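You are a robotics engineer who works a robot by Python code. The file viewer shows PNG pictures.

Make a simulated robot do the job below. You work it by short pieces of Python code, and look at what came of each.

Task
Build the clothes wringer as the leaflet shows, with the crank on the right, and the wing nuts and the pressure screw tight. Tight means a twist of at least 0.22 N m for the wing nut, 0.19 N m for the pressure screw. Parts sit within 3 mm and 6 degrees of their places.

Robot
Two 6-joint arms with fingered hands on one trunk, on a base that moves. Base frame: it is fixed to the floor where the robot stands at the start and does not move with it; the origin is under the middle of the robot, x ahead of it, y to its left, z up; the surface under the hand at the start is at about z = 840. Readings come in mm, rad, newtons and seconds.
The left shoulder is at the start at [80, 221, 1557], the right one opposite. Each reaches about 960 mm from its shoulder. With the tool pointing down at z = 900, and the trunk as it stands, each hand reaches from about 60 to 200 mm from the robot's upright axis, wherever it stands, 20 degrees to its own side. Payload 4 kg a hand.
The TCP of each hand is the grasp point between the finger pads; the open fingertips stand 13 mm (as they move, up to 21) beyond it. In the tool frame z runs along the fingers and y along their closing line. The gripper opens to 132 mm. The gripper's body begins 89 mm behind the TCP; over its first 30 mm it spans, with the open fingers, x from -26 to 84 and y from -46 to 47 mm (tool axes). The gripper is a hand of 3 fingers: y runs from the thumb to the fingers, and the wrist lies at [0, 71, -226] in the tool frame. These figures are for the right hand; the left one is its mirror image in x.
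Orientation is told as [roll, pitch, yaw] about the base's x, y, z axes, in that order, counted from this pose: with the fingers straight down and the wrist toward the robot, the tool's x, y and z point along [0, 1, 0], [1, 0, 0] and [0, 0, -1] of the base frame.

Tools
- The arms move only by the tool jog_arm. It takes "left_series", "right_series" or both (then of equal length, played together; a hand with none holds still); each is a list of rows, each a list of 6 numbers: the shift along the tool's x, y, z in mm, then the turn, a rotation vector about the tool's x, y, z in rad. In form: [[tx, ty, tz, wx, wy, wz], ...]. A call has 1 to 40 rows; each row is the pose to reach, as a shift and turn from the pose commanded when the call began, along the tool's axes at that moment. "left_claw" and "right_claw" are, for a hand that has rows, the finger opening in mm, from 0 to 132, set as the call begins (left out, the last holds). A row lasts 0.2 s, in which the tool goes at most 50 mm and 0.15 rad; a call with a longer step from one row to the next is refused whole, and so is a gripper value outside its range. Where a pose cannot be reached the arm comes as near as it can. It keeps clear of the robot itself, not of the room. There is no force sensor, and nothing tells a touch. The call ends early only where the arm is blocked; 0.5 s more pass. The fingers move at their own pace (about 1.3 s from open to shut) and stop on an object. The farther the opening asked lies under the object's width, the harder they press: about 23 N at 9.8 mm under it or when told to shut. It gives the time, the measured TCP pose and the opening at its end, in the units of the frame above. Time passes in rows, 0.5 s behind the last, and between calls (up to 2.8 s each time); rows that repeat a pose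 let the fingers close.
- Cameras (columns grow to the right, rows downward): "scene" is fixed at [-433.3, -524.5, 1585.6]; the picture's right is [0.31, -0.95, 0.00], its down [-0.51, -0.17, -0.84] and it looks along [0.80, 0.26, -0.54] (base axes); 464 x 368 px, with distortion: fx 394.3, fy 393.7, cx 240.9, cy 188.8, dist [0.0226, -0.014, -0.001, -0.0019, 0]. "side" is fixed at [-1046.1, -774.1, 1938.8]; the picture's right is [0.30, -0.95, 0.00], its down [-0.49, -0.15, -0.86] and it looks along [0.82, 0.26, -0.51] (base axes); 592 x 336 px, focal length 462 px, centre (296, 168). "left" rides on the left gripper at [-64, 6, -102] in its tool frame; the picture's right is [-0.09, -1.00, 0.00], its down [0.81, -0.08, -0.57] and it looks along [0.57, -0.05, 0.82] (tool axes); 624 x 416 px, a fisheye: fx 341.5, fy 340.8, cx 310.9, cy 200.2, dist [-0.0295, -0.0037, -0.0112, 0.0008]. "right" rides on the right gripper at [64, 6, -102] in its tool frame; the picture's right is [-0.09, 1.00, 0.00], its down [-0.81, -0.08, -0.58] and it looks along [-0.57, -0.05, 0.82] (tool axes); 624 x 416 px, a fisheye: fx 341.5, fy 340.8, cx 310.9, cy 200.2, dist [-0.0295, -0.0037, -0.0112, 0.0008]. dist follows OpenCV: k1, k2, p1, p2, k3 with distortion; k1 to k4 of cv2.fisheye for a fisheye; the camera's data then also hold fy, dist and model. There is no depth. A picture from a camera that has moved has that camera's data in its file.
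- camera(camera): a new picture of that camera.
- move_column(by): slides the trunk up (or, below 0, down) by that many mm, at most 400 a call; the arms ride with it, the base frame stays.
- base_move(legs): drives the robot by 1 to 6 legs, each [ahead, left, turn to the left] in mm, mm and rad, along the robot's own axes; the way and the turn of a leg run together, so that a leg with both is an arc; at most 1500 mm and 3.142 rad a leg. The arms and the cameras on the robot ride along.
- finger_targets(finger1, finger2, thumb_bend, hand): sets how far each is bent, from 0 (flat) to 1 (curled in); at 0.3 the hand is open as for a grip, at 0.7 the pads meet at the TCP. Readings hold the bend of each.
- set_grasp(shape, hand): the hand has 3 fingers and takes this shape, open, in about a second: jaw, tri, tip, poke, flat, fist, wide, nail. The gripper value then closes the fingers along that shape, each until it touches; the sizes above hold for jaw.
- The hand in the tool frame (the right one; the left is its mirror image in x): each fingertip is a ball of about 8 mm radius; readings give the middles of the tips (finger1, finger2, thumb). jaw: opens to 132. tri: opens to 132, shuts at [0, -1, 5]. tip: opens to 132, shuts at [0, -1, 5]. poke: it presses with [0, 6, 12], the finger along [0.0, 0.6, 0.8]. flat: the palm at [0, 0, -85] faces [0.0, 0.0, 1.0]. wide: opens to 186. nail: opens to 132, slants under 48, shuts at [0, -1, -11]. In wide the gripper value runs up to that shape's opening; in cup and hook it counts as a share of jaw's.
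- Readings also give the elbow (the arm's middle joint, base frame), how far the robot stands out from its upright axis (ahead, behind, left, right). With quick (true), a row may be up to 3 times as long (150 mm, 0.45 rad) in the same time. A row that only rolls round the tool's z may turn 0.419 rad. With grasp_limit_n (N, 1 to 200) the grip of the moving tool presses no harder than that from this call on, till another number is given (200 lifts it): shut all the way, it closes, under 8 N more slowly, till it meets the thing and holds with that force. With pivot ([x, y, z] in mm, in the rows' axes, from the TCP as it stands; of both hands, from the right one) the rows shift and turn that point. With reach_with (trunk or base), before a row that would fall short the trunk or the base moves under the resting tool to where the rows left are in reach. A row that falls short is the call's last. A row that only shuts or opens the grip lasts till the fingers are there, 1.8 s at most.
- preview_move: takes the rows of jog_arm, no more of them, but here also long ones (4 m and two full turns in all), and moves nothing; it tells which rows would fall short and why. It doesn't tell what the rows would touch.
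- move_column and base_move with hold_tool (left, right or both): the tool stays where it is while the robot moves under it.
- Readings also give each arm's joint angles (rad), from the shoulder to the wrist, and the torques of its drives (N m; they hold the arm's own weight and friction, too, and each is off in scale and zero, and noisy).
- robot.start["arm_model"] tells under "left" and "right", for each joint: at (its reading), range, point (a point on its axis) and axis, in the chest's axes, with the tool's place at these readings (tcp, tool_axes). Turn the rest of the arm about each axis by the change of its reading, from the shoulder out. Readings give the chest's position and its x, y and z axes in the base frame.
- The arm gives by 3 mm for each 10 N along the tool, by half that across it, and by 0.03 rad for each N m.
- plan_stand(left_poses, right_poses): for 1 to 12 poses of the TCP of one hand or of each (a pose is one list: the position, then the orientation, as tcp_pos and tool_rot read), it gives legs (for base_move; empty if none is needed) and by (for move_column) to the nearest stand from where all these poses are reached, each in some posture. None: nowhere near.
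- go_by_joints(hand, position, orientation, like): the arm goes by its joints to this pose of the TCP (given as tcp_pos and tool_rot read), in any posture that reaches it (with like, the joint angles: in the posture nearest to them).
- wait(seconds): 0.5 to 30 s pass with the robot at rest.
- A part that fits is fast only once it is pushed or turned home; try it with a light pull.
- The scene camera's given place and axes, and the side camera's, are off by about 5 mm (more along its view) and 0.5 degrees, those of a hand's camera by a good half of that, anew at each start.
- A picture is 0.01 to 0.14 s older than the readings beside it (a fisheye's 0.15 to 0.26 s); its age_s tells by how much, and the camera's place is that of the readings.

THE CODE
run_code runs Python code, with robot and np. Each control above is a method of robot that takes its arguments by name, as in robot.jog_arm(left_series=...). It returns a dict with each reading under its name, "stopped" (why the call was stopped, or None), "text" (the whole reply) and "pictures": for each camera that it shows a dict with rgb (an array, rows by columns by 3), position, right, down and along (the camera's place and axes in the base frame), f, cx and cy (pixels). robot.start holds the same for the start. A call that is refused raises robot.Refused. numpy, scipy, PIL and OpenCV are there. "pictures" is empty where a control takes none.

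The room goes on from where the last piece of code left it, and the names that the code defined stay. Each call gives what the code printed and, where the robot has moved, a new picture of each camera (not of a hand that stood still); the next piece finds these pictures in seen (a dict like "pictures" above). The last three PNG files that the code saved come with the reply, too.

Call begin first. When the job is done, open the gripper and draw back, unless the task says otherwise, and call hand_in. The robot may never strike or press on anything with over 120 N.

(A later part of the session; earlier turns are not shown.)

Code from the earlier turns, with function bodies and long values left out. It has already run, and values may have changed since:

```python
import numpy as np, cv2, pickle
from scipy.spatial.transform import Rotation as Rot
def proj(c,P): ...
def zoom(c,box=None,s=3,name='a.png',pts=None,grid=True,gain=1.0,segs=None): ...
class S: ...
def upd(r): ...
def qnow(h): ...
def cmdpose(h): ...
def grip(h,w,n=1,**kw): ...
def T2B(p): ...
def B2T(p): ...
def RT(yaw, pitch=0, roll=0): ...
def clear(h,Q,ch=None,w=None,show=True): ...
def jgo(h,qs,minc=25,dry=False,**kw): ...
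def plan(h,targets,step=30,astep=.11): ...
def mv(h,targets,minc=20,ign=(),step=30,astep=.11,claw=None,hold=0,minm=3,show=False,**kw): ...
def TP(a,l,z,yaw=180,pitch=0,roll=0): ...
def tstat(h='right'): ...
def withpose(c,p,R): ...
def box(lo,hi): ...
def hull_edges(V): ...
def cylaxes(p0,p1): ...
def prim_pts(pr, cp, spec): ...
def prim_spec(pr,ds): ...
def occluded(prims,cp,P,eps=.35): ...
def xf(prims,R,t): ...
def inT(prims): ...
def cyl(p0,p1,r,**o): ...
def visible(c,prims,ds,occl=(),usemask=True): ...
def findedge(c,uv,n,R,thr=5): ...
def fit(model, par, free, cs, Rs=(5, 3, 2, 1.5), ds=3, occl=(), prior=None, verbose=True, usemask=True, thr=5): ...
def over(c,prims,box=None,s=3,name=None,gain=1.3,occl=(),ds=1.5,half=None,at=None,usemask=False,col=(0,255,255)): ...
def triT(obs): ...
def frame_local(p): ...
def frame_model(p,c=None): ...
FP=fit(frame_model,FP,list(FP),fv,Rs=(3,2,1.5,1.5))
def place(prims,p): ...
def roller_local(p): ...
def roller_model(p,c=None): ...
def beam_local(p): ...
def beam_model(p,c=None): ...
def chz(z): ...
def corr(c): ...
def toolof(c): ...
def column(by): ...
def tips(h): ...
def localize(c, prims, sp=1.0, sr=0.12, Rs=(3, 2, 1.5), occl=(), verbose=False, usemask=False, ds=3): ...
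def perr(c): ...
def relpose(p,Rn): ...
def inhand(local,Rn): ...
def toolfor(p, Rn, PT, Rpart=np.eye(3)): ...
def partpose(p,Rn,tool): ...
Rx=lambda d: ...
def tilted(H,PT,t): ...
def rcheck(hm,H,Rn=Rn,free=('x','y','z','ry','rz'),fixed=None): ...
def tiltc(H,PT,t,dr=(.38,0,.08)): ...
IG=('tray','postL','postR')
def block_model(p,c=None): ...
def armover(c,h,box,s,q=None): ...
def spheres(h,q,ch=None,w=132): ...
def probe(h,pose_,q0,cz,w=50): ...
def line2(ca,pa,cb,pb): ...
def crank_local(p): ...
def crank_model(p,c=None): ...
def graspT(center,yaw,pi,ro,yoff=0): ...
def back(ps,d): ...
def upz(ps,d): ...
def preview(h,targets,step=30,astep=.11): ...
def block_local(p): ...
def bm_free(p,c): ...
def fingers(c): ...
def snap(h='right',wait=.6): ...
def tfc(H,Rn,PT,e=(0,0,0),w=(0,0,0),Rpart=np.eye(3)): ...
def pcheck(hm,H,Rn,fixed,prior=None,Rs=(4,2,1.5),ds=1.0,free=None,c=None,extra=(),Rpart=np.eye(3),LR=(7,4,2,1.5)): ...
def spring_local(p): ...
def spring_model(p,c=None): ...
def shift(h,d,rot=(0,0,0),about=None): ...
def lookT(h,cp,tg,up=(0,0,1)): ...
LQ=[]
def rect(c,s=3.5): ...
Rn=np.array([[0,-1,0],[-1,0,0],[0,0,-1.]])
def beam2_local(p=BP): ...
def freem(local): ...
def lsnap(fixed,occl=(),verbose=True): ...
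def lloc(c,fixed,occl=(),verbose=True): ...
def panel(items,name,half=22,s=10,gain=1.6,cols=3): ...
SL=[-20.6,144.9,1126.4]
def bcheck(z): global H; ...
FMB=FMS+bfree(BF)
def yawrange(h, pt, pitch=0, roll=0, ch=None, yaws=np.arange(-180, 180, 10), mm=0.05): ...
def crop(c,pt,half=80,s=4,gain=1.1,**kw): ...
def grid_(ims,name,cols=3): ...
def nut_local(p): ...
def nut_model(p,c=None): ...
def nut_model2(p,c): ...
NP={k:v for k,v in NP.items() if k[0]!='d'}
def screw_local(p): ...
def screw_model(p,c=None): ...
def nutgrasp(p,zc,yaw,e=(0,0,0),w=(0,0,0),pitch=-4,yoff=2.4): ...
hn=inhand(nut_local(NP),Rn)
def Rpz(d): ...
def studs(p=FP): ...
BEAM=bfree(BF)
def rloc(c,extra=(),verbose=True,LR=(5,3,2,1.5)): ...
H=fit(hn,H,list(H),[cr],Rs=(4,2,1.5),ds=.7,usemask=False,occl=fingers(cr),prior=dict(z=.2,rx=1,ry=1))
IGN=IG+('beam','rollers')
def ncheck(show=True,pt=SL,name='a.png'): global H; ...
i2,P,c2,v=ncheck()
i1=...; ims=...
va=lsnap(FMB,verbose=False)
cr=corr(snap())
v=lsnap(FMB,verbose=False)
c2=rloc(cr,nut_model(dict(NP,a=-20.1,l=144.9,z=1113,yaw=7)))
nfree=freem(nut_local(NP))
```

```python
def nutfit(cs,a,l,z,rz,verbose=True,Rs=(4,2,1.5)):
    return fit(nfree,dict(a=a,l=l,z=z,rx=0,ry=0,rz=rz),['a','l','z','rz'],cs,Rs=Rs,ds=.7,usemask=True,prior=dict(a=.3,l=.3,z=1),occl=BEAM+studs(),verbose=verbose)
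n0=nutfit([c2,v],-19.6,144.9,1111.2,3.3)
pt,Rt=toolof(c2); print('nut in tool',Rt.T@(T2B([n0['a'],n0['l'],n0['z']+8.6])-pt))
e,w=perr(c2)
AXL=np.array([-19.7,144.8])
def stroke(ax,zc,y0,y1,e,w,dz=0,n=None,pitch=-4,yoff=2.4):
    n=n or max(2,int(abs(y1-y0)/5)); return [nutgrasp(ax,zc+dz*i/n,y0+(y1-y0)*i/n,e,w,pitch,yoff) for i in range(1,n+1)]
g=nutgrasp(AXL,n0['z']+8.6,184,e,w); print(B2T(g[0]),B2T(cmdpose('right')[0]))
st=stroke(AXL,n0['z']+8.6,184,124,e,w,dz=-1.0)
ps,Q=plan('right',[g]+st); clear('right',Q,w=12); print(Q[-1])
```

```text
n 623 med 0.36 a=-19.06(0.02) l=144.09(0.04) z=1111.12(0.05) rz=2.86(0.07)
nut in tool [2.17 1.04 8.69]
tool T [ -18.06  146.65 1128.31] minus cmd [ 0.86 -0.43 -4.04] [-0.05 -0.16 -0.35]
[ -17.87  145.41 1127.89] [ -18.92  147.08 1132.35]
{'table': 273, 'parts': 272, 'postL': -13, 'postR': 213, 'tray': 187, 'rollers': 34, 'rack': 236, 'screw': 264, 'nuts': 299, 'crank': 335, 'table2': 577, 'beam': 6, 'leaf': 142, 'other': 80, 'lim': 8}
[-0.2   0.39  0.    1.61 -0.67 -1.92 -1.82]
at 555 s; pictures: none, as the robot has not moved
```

```python
AXL=np.array([-19.3,144.3])
g=nutgrasp(AXL,n0['z']+8.3,184,e,w)
grip('right',24,1)
mv('right',[g],ign=IGN,minm=2,step=2)
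grip('right',0,4,grasp_limit_n=14); tstat(); print(S.r['right_fingertips'])
mv('right',[nutgrasp(AXL,n0['z']+7.3,184,e,w)]+stroke(AXL,n0['z']+7.3,184,124,e,w,dz=-.5),ign=IGN,minm=2); tstat(); print(S.r['right_fingertips'])
va=lsnap(FMB,verbose=False)
grip('right',28,3)
cr=corr(snap()); v=lsnap(FMB,verbose=False); tstat()
c2=rloc(cr,nut_model(dict(NP,a=-20.1,l=144.9,z=1111,yaw=-56))); perr(c2)
n1=nutfit([c2,v],-19.3,144.3,1110.8,-56,Rs=(7,4,2,1.5))
grid_([over(vv,nfree(n1),at=T2B([-20,145,1118]),half=35,s=9,gain=1.6,ds=1).rotate(180) for vv in (va,v)]+[over(c2,nfree(n1),at=T2B([-20,145,1125]),half=63,s=5)],'a.png',3)
```

```text
width 24.6 bend [0.63, 0.63, 0.63]
width 8.7 bend [0.68, 0.68, 0.68]
right t=559 T [ -15.05  145.33 1123.7 ] err [ 2.43  0.42 -3.89] [-0.05 -0.15  0.04] w 8.7 q [-0.14  0.27  0.    1.79 -0.27 -1.49 -2.72] tau [ 1.49 13.85  2.37  9.81  0.25 -0.15 -0.21]
[[12.1, 11.9, 4.1], [-11.6, 10.5, 3.8], [-1.0, -11.0, 4.1]]
right t=562 T [ -18.13  142.14 1123.7 ] err [ 0.52 -0.35 -2.39] [ 0.1  -0.26 -0.08] w 8.8 q [-0.2   0.37  0.    1.63 -0.68 -1.92 -1.83] tau [-0.03 15.94  2.29  8.66  0.84 -0.52 -0.15]
[[12.0, 10.7, 3.9], [-11.9, 11.4, 4.1], [-1.0, -11.0, 4.1]]
width 30.7 bend [0.62, 0.61, 0.6]
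right t=566 T [ -19.53  142.08 1124.4 ] err [-0.87 -0.41 -1.69] [-0.24 -0.36 -0.13] w 27.2 q [-0.2   0.38  0.    1.63 -0.68 -1.92 -1.83] tau [ 1.08 13.86  2.34  7.51  0.73  0.29  0.03]
n 133 med 0.16 x=0.92(0.08) y=-0.83(0.10) z=-0.30(0.08) rx=-0.02(0.03) ry=-0.01(0.03) rz=0.00(0.02)
tool T [ -17.75  140.77 1124.01] minus cmd [ 0.9  -1.72 -2.08] [-0.28 -0.26 -0.2 ]
n 633 med 0.47 a=-18.84(0.03) l=144.10(0.03) z=1110.55(0.06) rz=-53.01(0.06)
at 566 s; pictures: scene, right, side, a.png
```

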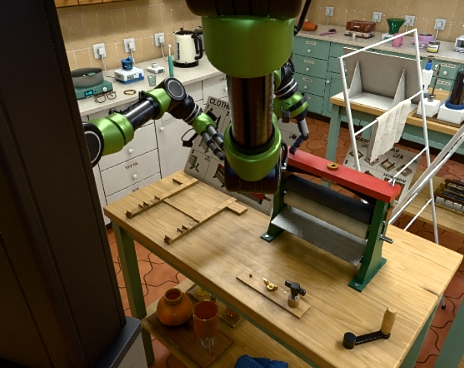

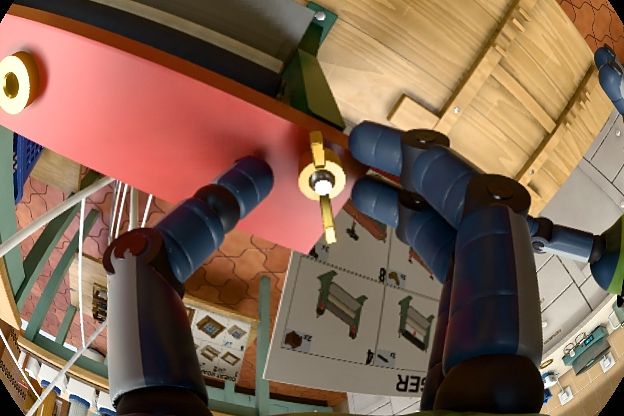

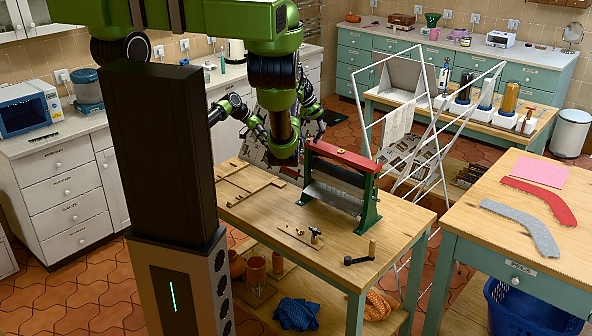

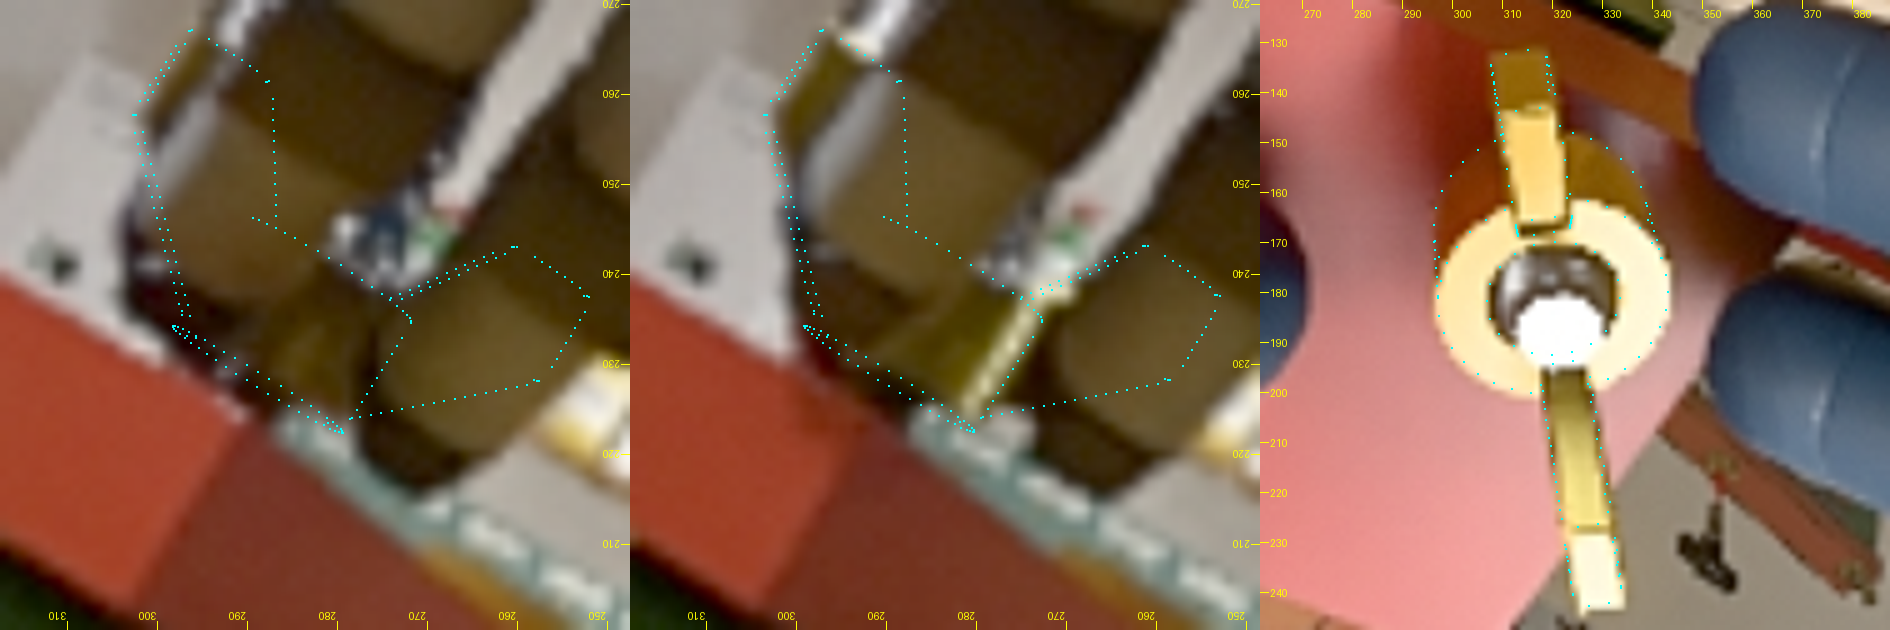

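```python
mv('right',[shift('right',[0,0,45])],ign=IGN,minm=0,step=15)
mv('right',[TP(-20,145,1175,155,0)],ign=IGN,minm=0)
v0=lsnap(FMB,verbose=False); n1b=nutfit([v0],n1['a'],n1['l'],n1['z'],n1['rz'])
upd(robot.set_grasp(shape='poke',hand='right')); print(S.r['right_fingertips'],S.r['right_bend'],S.r['right_width'])
cr=corr(snap()); v=lsnap(FMB,verbose=False)
zoom(v,(130,180,400,416),5,None,gain=1.5).rotate(180).save('a.png')
over(v0,nfree(n1b),at=T2B([-20,145,1118]),half=35,s=12,gain=1.6,ds=1).rotate(180).save('b.png')
```

```text
Traceback (most recent call last):
  File "code133", line 1, in <module>
    mv('right',[shift('right',[0,0,45])],ign=IGN,minm=0,step=15)
    ~~^^^^^^^^^^^^^^^^^^^^^^^^^^^^^^^^^^^^^^^^^^^^^^^^^^^^^^^^^^
Exception: too close {'lim': 0}
at 566 s; pictures: none, as the robot has not moved
```

```python
mv('right',[shift('right',[0,0,25])],ign=IGN,minm=0,step=10)
mv('right',[TP(-20,145,1160,140,-2),TP(-20,145,1175,160,0)],ign=IGN,minm=0)
v0=lsnap(FMB,verbose=False); n1b=nutfit([v0],n1['a'],n1['l'],n1['z'],n1['rz'])
upd(robot.set_grasp(shape='poke',hand='right')); print(S.r['right_fingertips'],S.r['right_bend'],S.r['right_width'])
cr=corr(snap()); v=lsnap(FMB,verbose=False)
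zoom(v,(130,180,400,416),5,None,gain=1.5).rotate(180).save('a.png')
over(v0,nfree(n1b),at=T2B([-20,145,1118]),half=35,s=12,gain=1.6,ds=1).rotate(180).save('b.png')
```

```text
n 312 med 0.45 a=-19.47(0.13) l=143.92(0.25) z=1110.46(0.05) rz=-58.87(1.13)
[[11.3, 12.8, -21.1], [-12.6, 13.7, -19.6], [0.2, 25.6, -12.6]] [0.75, 0.74, 0.72] 0.2
at 572 s; pictures: scene, right, side, a.png, b.png
```

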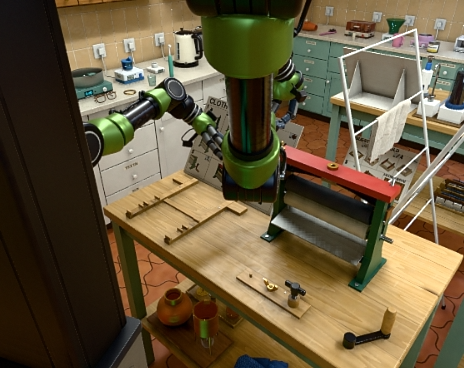

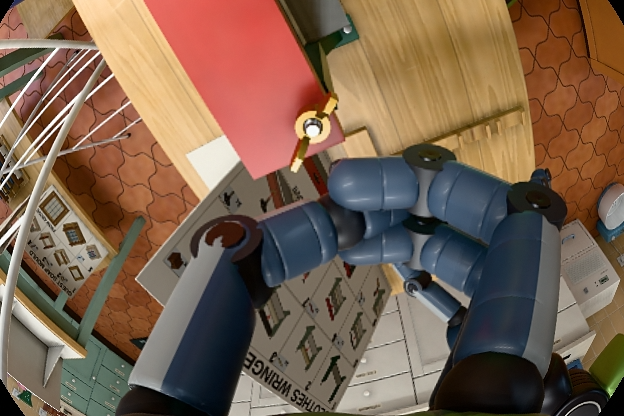

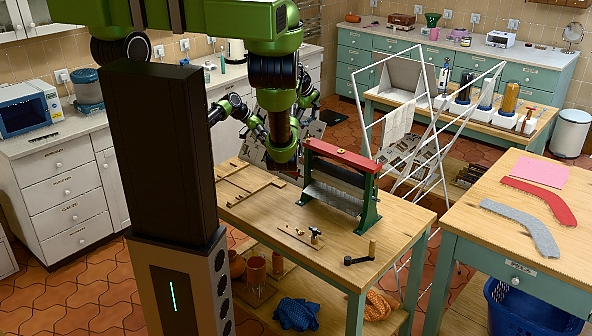

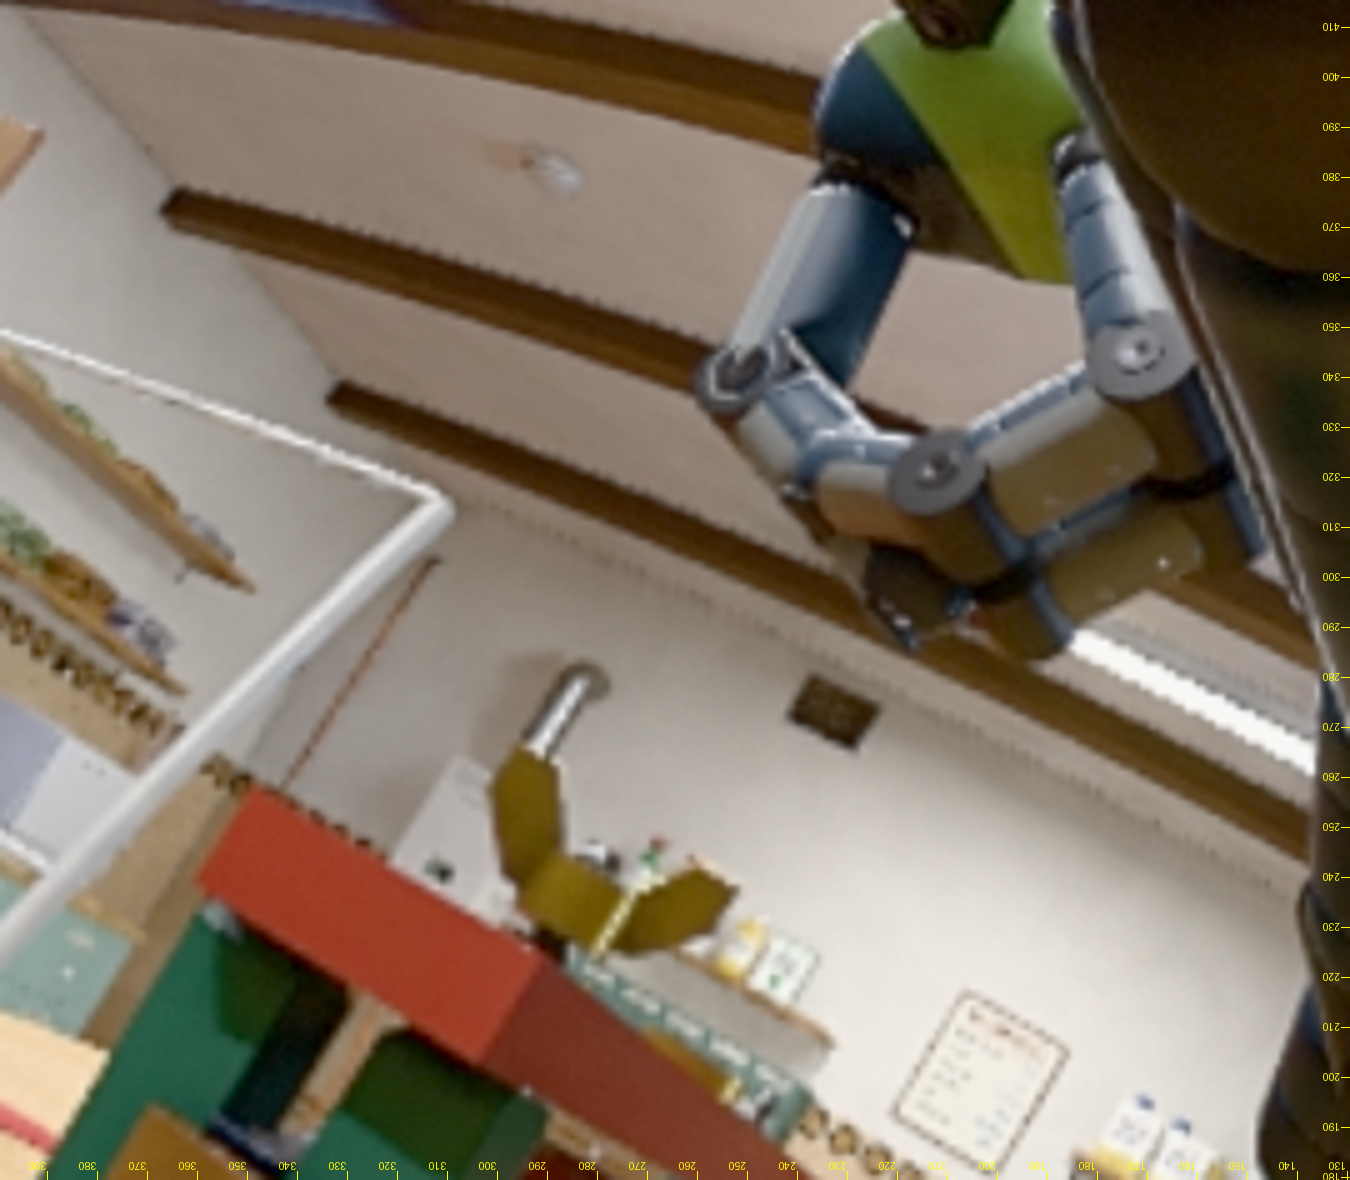

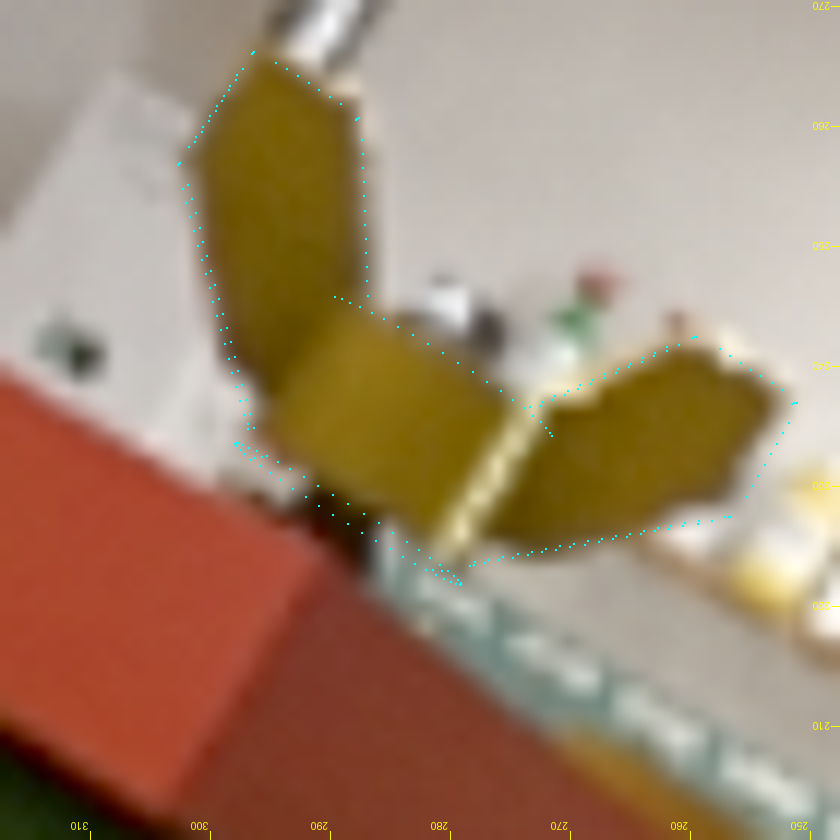

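```python
upd(robot.wait(seconds=1.5)); print(S.r['right_fingertips'],S.r['right_bend'],S.r['right_width'])
cr=corr(snap()); v=lsnap(FMB,verbose=False)
zoom(v,(130,180,400,416),5,None,gain=1.5).rotate(180).save('a.png'); zoom(cr,None,2,'b.png')
```

```text
[[12.5, 13.3, -21.7], [-12.1, 14.2, -21.3], [0.2, 25.6, -13.8]] [0.75, 0.74, 0.75] 0.2
at 575 s; pictures: scene, side, a.png, b.png
```

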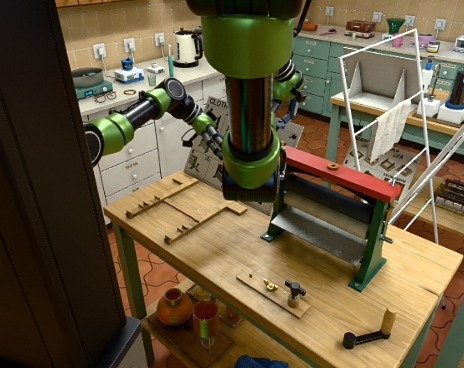

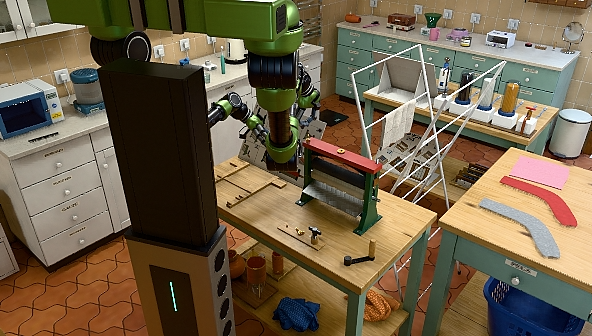

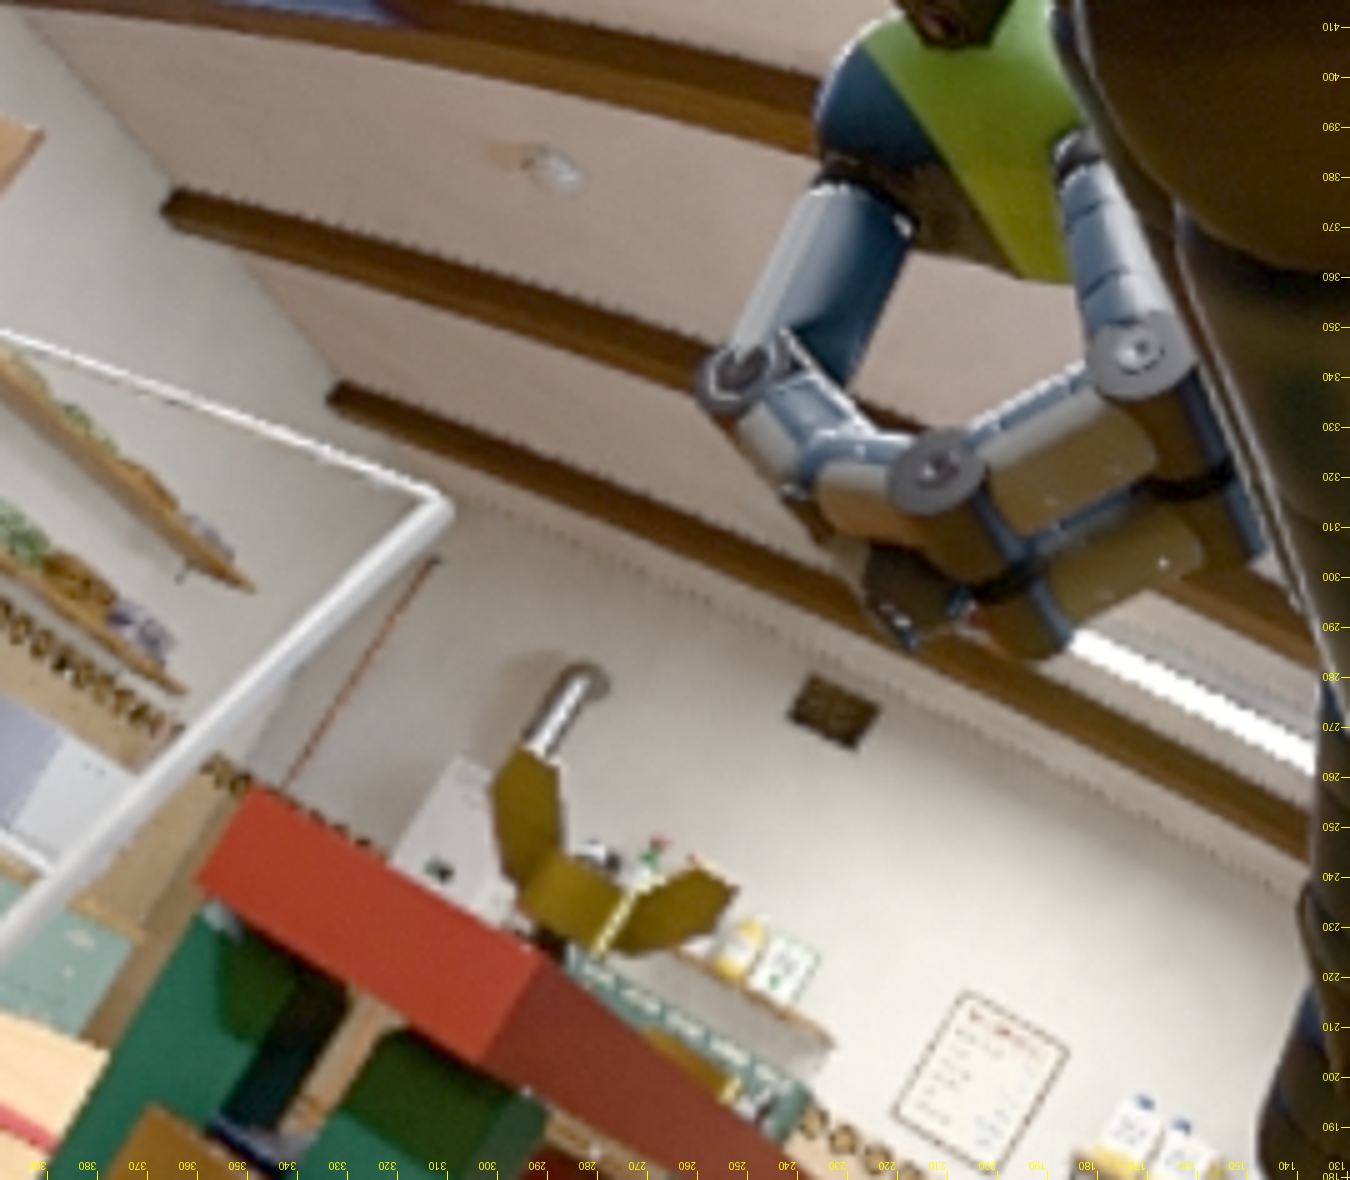

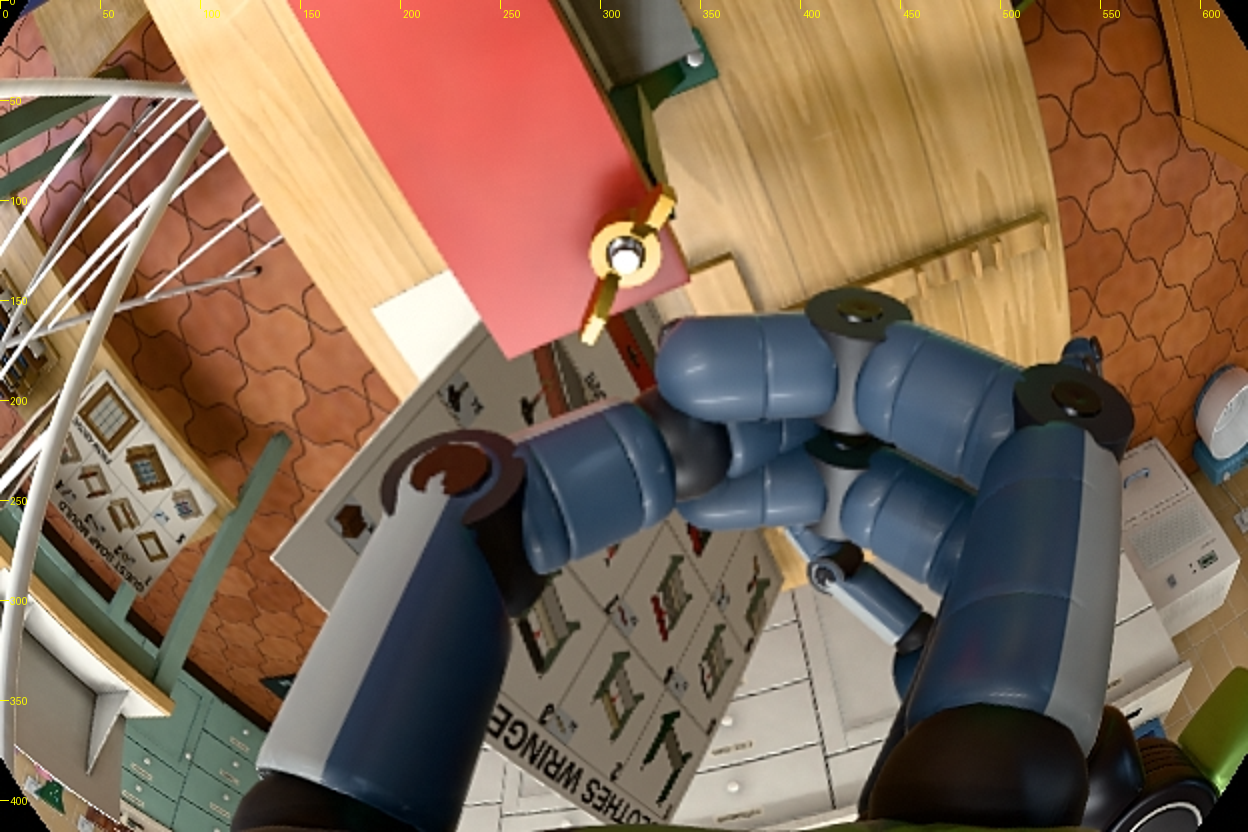

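```python
upd(robot.set_grasp(shape='jaw',hand='right')); grip('right',132,3,grasp_limit_n=200); print(S.r['right_fingertips'],S.r['right_bend'])
TH=np.array([0,-75,4.])
def thumbpose(PT,yaw,pitch,e=(0,0,0),roll=0):
    R=RT(yaw,pitch,roll); return T2B(np.array(PT,float)-np.array(e))-R@TH,R
for yaw in (150,165,178):
    for pitch in (0,10,20):
        print(yaw,pitch,end=' '); probe('right',thumbpose([-20,145,1128],yaw,pitch),qnow('right'),1578,132)
cr=corr(snap()); print([ (p[0],np.round((np.array(p[1])-toolof(cr)[0])@toolof(cr)[1]),np.round((np.array(p[2])-toolof(cr)[0])@toolof(cr)[1]),p[3]) for p in fingers(cr) if p[0]=='cyl'])
v=lsnap(FMB,verbose=False); zoom(v,(100,180,400,416),5,None,gain=1.5).rotate(180).save('a.png')
```

```text
width 132.1 bend [0.3, 0.3, 0.26]
[[12.3, 74.0, 5.2], [-12.2, 74.2, 5.3], [0.3, -74.4, 3.5]] [0.3, 0.3, 0.26]
150 0 [ -84.95  182.5  1132.  ] 1578 [-0.38  0.25  0.    1.82 -0.69 -1.8  -2.09]  {'postL': -8, 'rollers': 40, 'beam': 12, 'other': -9, 'lim': 20}
150 10 [ -84.57  182.28 1118.92] 1578 [-0.46  0.21  0.    1.8  -0.87 -1.72 -2.01]  {'postL': -8, 'rollers': 40, 'beam': 12, 'other': 0, 'lim': 28}
150 20 [ -82.22  180.92 1106.11] 1578 [-0.54  0.17  0.    1.74 -1.04 -1.65 -1.92]  {'postL': -8, 'rollers': 40, 'beam': 12, 'other': -12, 'lim': 35}
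165 0 [ -92.44  164.41 1132.  ] 1578 [-0.35  0.17  0.    1.94 -0.58 -1.67 -2.32]  {'postL': -8, 'rollers': 40, 'beam': 12, 'other': 27, 'lim': 33}
165 10 [ -92.01  164.3  1118.92] 1578 [-0.43  0.09  0.    1.94 -0.75 -1.55 -2.22]  {'postL': -8, 'rollers': 40, 'beam': 12, 'other': 30}
165 20 [ -89.4   163.59 1106.11] 1578 [-0.5   0.03  0.    1.91 -0.94 -1.44 -2.1 ]  {'postL': -8, 'rollers': 40, 'beam': 12, 'other': 27}
178 0 [ -94.95  147.62 1132.  ] 1578 [-0.29  0.11  0.    2.02 -0.45 -1.57 -2.53]  {'postL': -8, 'rollers': 40, 'beam': 12, 'lim': 43}
178 10 [ -94.51  147.6  1118.92] 1578 [-0.36  0.01  0.    2.05 -0.6  -1.4  -2.44]  {'postL': -8, 'rollers': 40, 'beam': 12}
178 20 [ -91.8   147.51 1106.11] 1578 [-0.43 -0.08  0.    2.03 -0.78 -1.24 -2.29]  {'postL': -8, 'rollers': 40, 'beam': 12}
[('cyl', array([ 12.,  80., -13.]), array([12., 71., 14.]), 10), ('cyl', array([ 12.,  79., -38.]), array([ 12.,  80., -13.]), 13), ('cyl', array([ 12.,  42., -90.]), array([ 12.,  79., -28.]), 16), ('cyl', array([-12.,  80., -13.]), array([-12.,  72.,  14.]), 10), ('cyl', array([-12.,  79., -38.]), array([-12.,  80., -13.]), 13), ('cyl', array([-12.,  42., -90.]), array([-12.,  79., -28.]), 16), ('cyl', array([  0., -80., -14.]), array([  0., -72.,  12.]), 10), ('cyl', array([  0., -79., -38.]), array([  0., -80., -14.]), 13), ('cyl', array([  0., -42., -90.]), array([  0., -79., -28.]), 16)]
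at 578 s; pictures: scene, right, side, a.png
```

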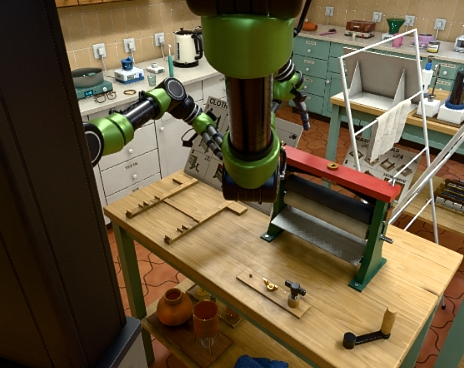

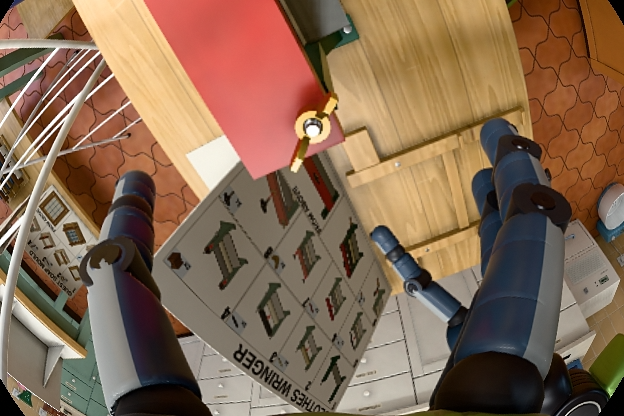

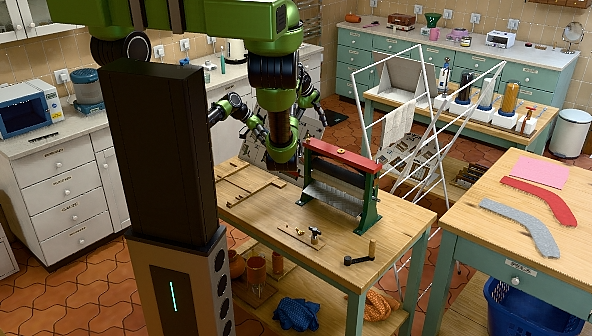

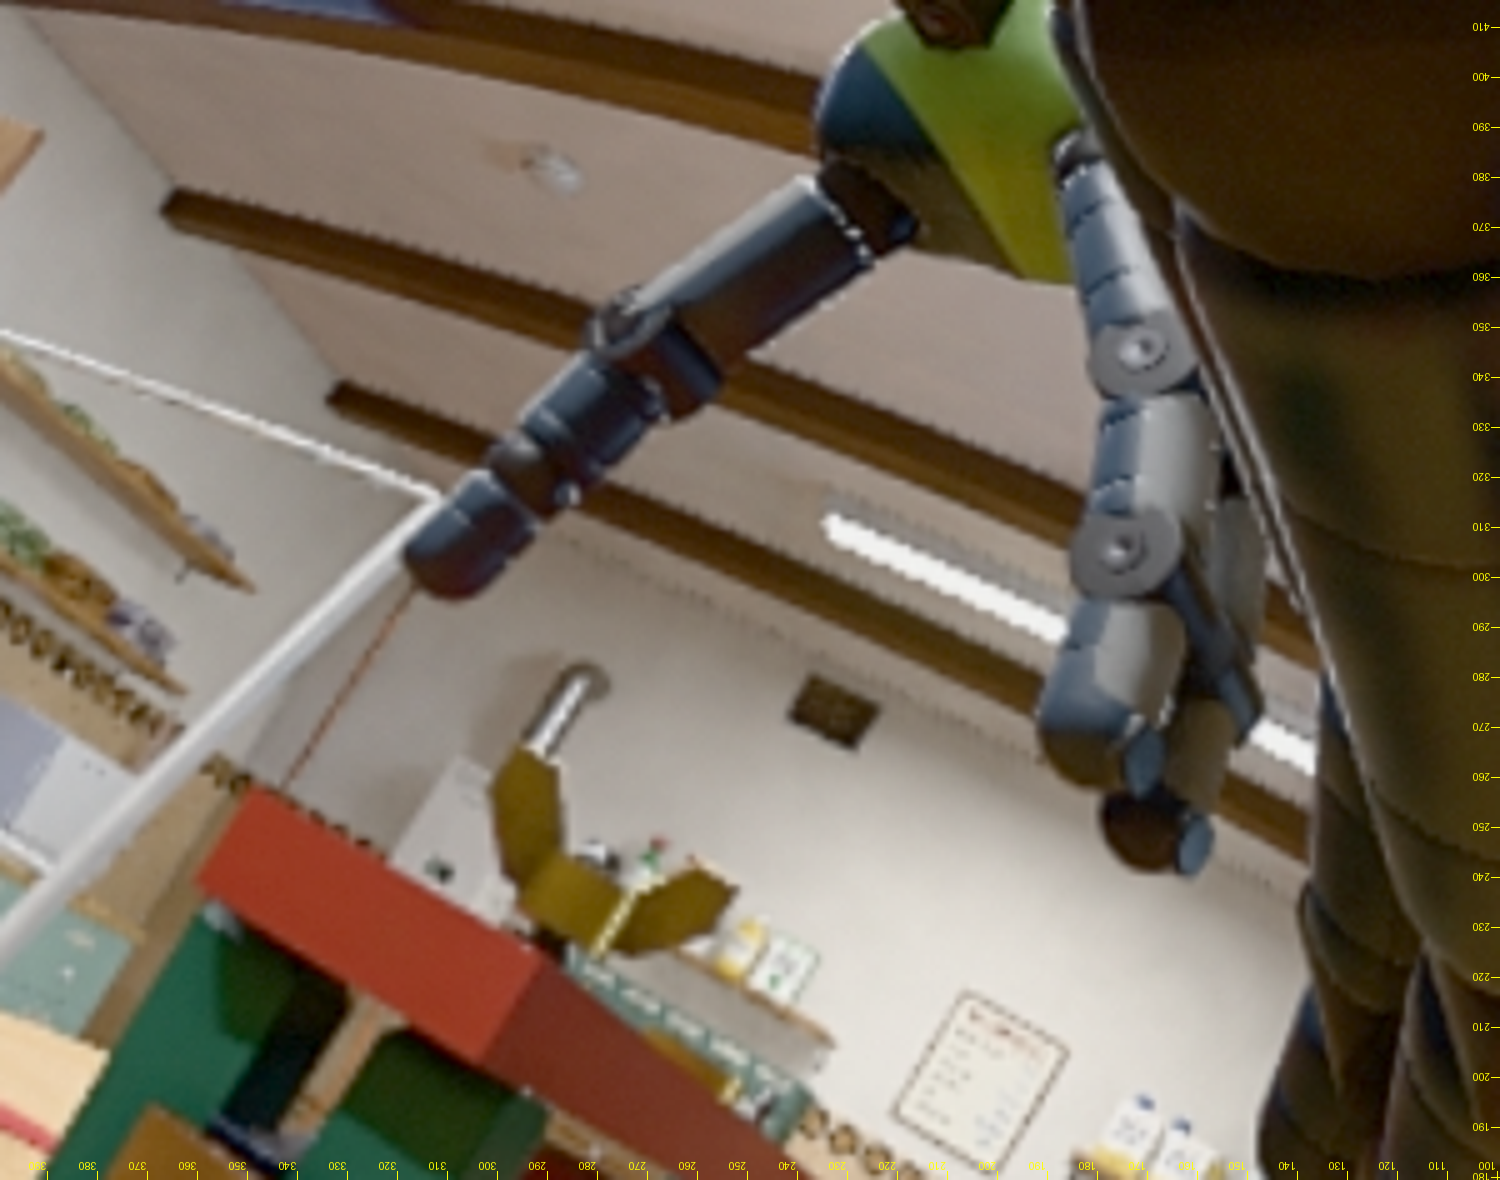

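```python
def circ(ax,z0,z1,p0,p1,yaw,pitch,e,R=19.5,dphi=15,roll=0):
    n=max(1,int(np.ceil(abs(p1-p0)/dphi)))
    return [thumbpose([ax[0]+R*np.cos(np.radians(p0+(p1-p0)*i/n)),ax[1]+R*np.sin(np.radians(p0+(p1-p0)*i/n)),z0+(z1-z0)*i/n],yaw,pitch,e,roll) for i in range(n+1)]
def thumbT(c):
    p,R=toolof(c); return B2T(p+R@np.array(c['tips'][2]))
AXL=np.array([-19.5,144.4]); YW=188; e=np.array([.8,-.5,-3.5])
s0=circ(AXL,1126,1126,126,126,YW,0,e)[0]
ps,Q=plan('right',[upz(s0,35),s0]+circ(AXL,1126,1126,126,-234,YW,0,e)); clear('right',Q,w=132)
mv('right',[upz(s0,35)],ign=IGN); mv('right',[s0],ign=IGN,step=6)
cr=corr(snap()); c2=rloc(cr,nfree(n1)); e1,w1=perr(c2); tstat(); t=thumbT(c2); print('thumb',t,'R',np.hypot(*(t[:2]-AXL)),np.degrees(np.arctan2(t[1]-AXL[1],t[0]-AXL[0])))
v=lsnap(FMB,verbose=False)
grid_([over(v,nfree(n1),at=T2B([-20,145,1118]),half=45,s=9,gain=1.6,ds=1).rotate(180),over(c2,nfree(n1)+BEAM,at=T2B([-20,145,1125]),half=81,s=5)],'a.png',2)
```

```text
{'table': 280, 'parts': 277, 'postL': -6, 'postR': 197, 'tray': 195, 'rollers': 42, 'rack': 234, 'screw': 249, 'nuts': 259, 'crank': 332, 'table2': 601, 'beam': 14, 'leaf': 162, 'other': 58, 'lim': 24}
n 63 med 0.2 x=1.87(0.17) y=-1.33(0.17) z=-0.17(0.22) rx=-0.02(0.03) ry=-0.02(0.03) rz=-0.02(0.03)
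tool T [-105.68  149.9  1130.26] minus cmd [ 0.35 -0.34 -3.24] [-0.01 -0.04 -0.29]
right t=582 T [-106.48  151.43 1128.9 ] err [-0.45  1.19 -4.6 ] [ 0.02 -0.17 -0.34] w 132.1 q [-0.3   0.06  0.    2.06 -0.36 -1.51 -2.66] tau [ 1.88 10.67  2.28  9.4   0.1   0.81 -0.05]
thumb [ -31.91  159.58 1126.81] R 19.6081436247984 129.25822308043274
at 583 s; pictures: scene, right, side, a.png
```

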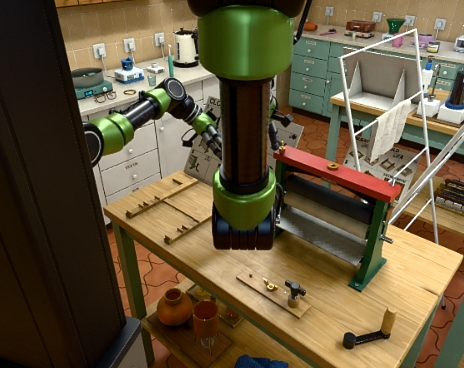

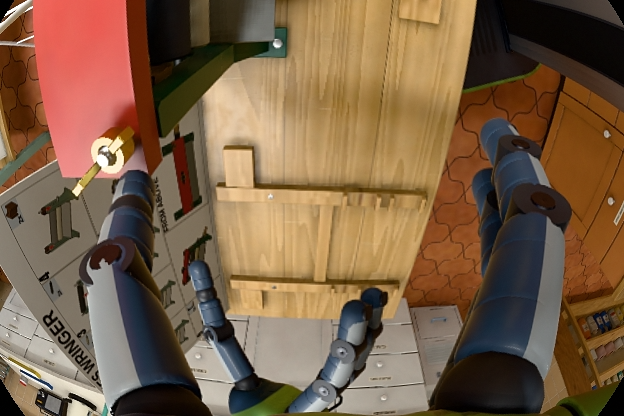

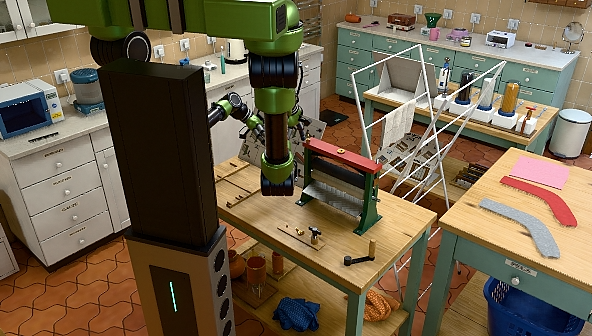

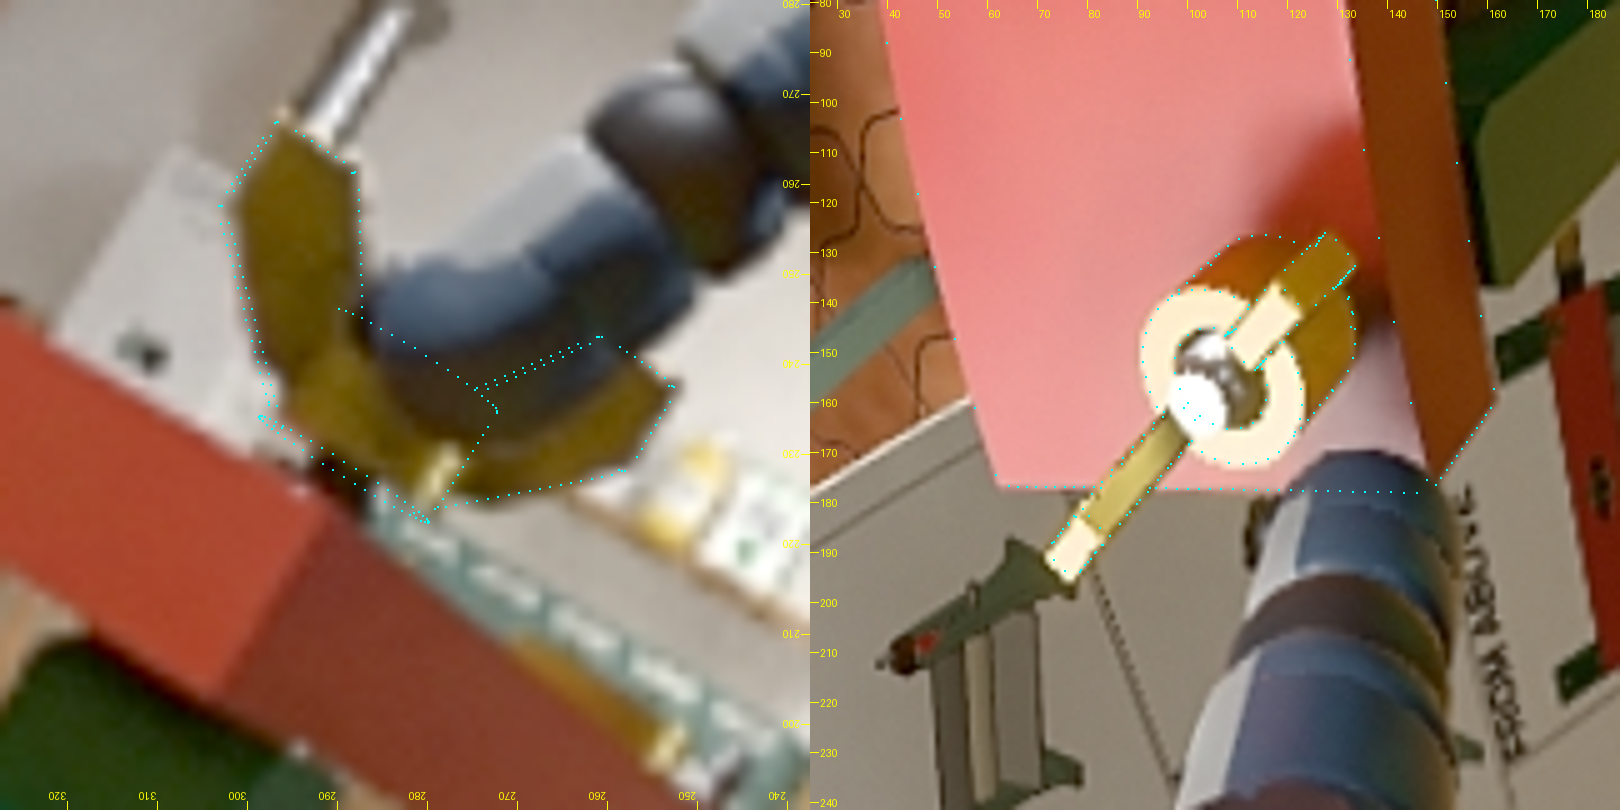

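```python
mv('right',circ(AXL,1126,1125.5,126,-113,YW,0,e),ign=IGN,hold=1)
def ncheck2(ax,z,rz,left=True,Rs=(7,4,2,1.5)):
    cr=corr(snap()); guess=nfree(dict(a=ax[0],l=ax[1],z=z,rx=0,ry=0,rz=rz)); c2=rloc(cr,guess,verbose=False); perr(c2); tstat(); t=thumbT(c2)
    print('thumb',t,'R %.1f phi %.1f'%(np.hypot(*(t[:2]-ax)),np.degrees(np.arctan2(t[1]-ax[1],t[0]-ax[0]))),'tip',c2['tips'][2])
    cs=[c2]+([lsnap(FMB,verbose=False)] if left else [])
    n=nutfit(cs,ax[0],ax[1],z,rz,Rs=Rs); ims=[over(c2,nfree(n),at=T2B([ax[0],ax[1],1125]),half=63,s=5,ds=2)]
    if left:
        u,v_=np.round(proj(cs[1],T2B([ax[0],ax[1],1118]))[0]); ims.append(over(cs[1],nfree(n),(u-35,v_-35,u+35,v_+35),s=9,gain=1.6,ds=2).rotate(180))
    return n,ims,cs
n2,ims,cs=ncheck2(AXL,1109.8,-54-180)
grid_(ims+[over(v0,nfree(n1b),at=T2B([AXL[0],AXL[1],1118]),half=35,s=9,gain=1.6,ds=2).rotate(180)],'a.png',3)
```

```text
tool T [-100.41  115.37 1129.58] minus cmd [ 1.78 -1.14 -3.42] [-0.07 -0.07 -0.5 ]
right t=587 T [-102.09  115.09 1130.4 ] err [ 0.1  -1.42 -2.6 ] [-0.04 -0.12 -0.34] w 132.1 q [-0.21  0.01  0.    2.12 -0.31 -1.49 -2.73] tau [ 0.93  9.84  2.51  9.58  0.6   0.7  -0.04]
thumb [ -27.46  125.17 1125.06] R 20.8 phi -112.5 tip [-0.2, -73.6, 4.6]
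n 341 med 0.4 a=-19.44(0.10) l=143.82(0.22) z=1109.65(0.05) rz=-234.31(0.66)
at 588 s; pictures: scene, right, side, a.png
```

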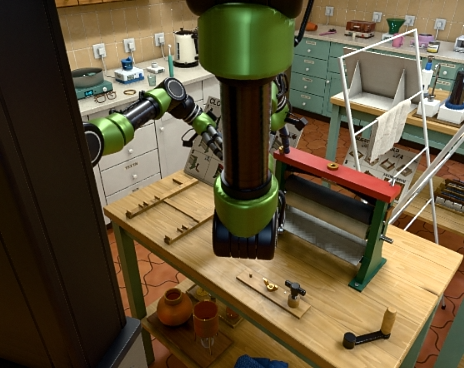

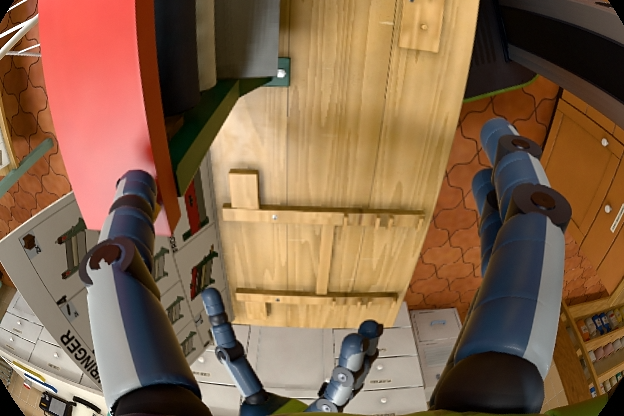

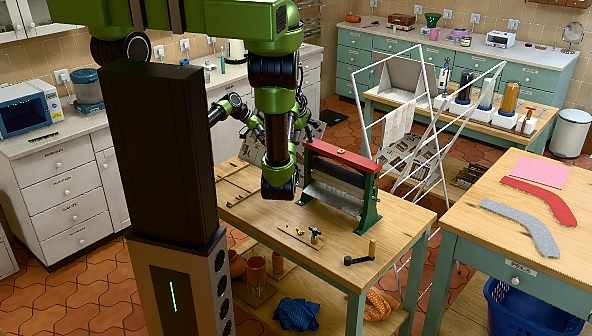

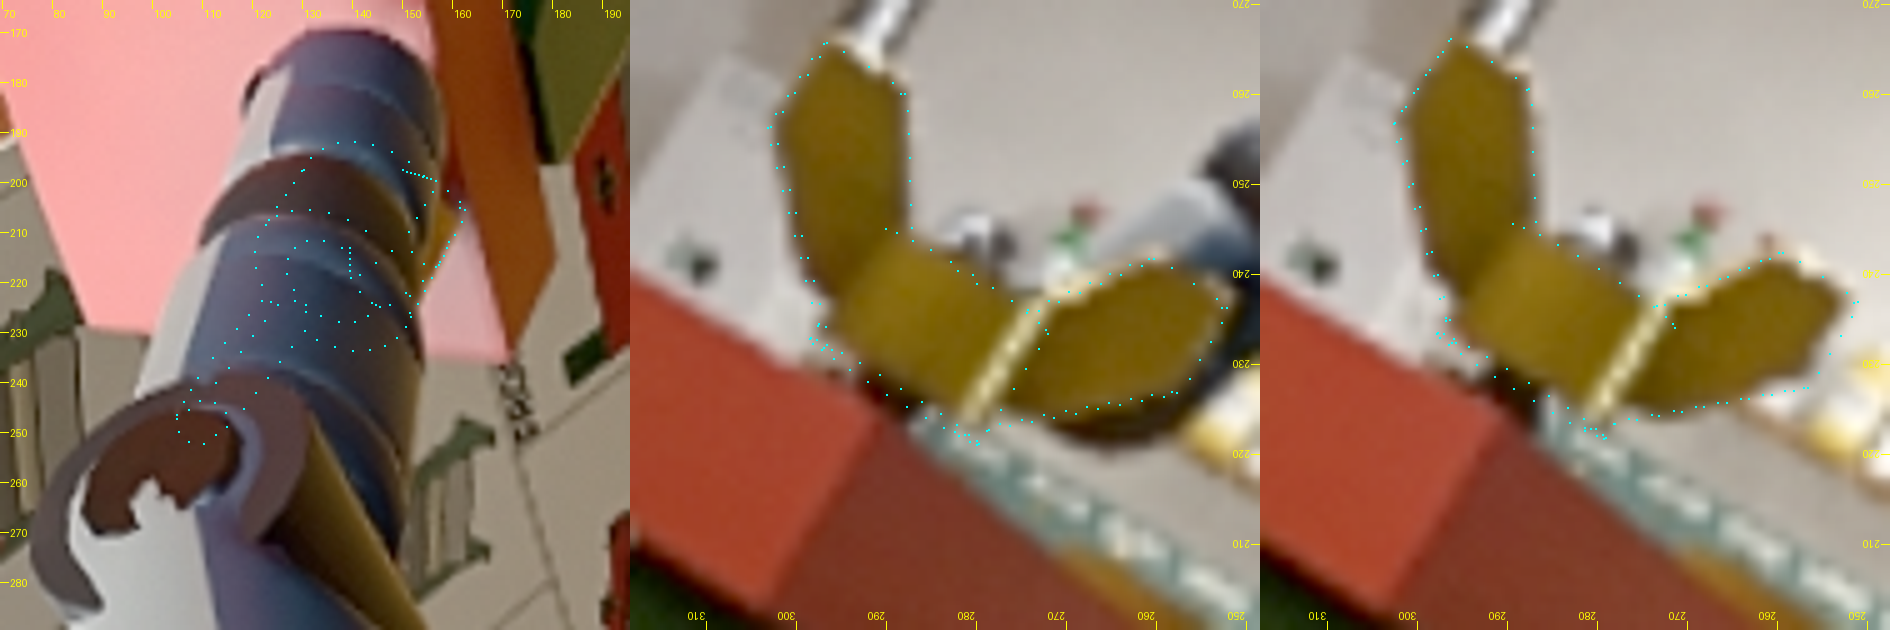

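```python
mv('right',circ(AXL,1125.5,1124.3,-113,-473,YW,0,e,R=19.2),ign=IGN,hold=1)
n3,ims,cs=ncheck2(AXL,1108.2,-54-180)
grid_(ims,'a.png',2)
```

```text
tool T [-100.07  117.28 1127.84] minus cmd [ 2.    0.49 -3.96] [ 0.03 -0.09 -0.44]
right t=594 T [-102.45  116.68 1127.7 ] err [-0.38 -0.11 -4.1 ] [-0.04 -0.12 -0.46] w 131.8 q [-0.22  0.02  0.    2.11 -0.31 -1.49 -2.73] tau [ 1.07 10.24  2.5   9.37  0.69  1.09  0.  ]
thumb [ -25.98  126.81 1123.46] R 18.7 phi -110.2 tip [0.3, -74.7, 4.5]
n 344 med 0.44 a=-19.59(0.11) l=144.18(0.22) z=1108.16(0.05) rz=-236.55(0.67)
at 594 s; pictures: scene, side, a.png
```

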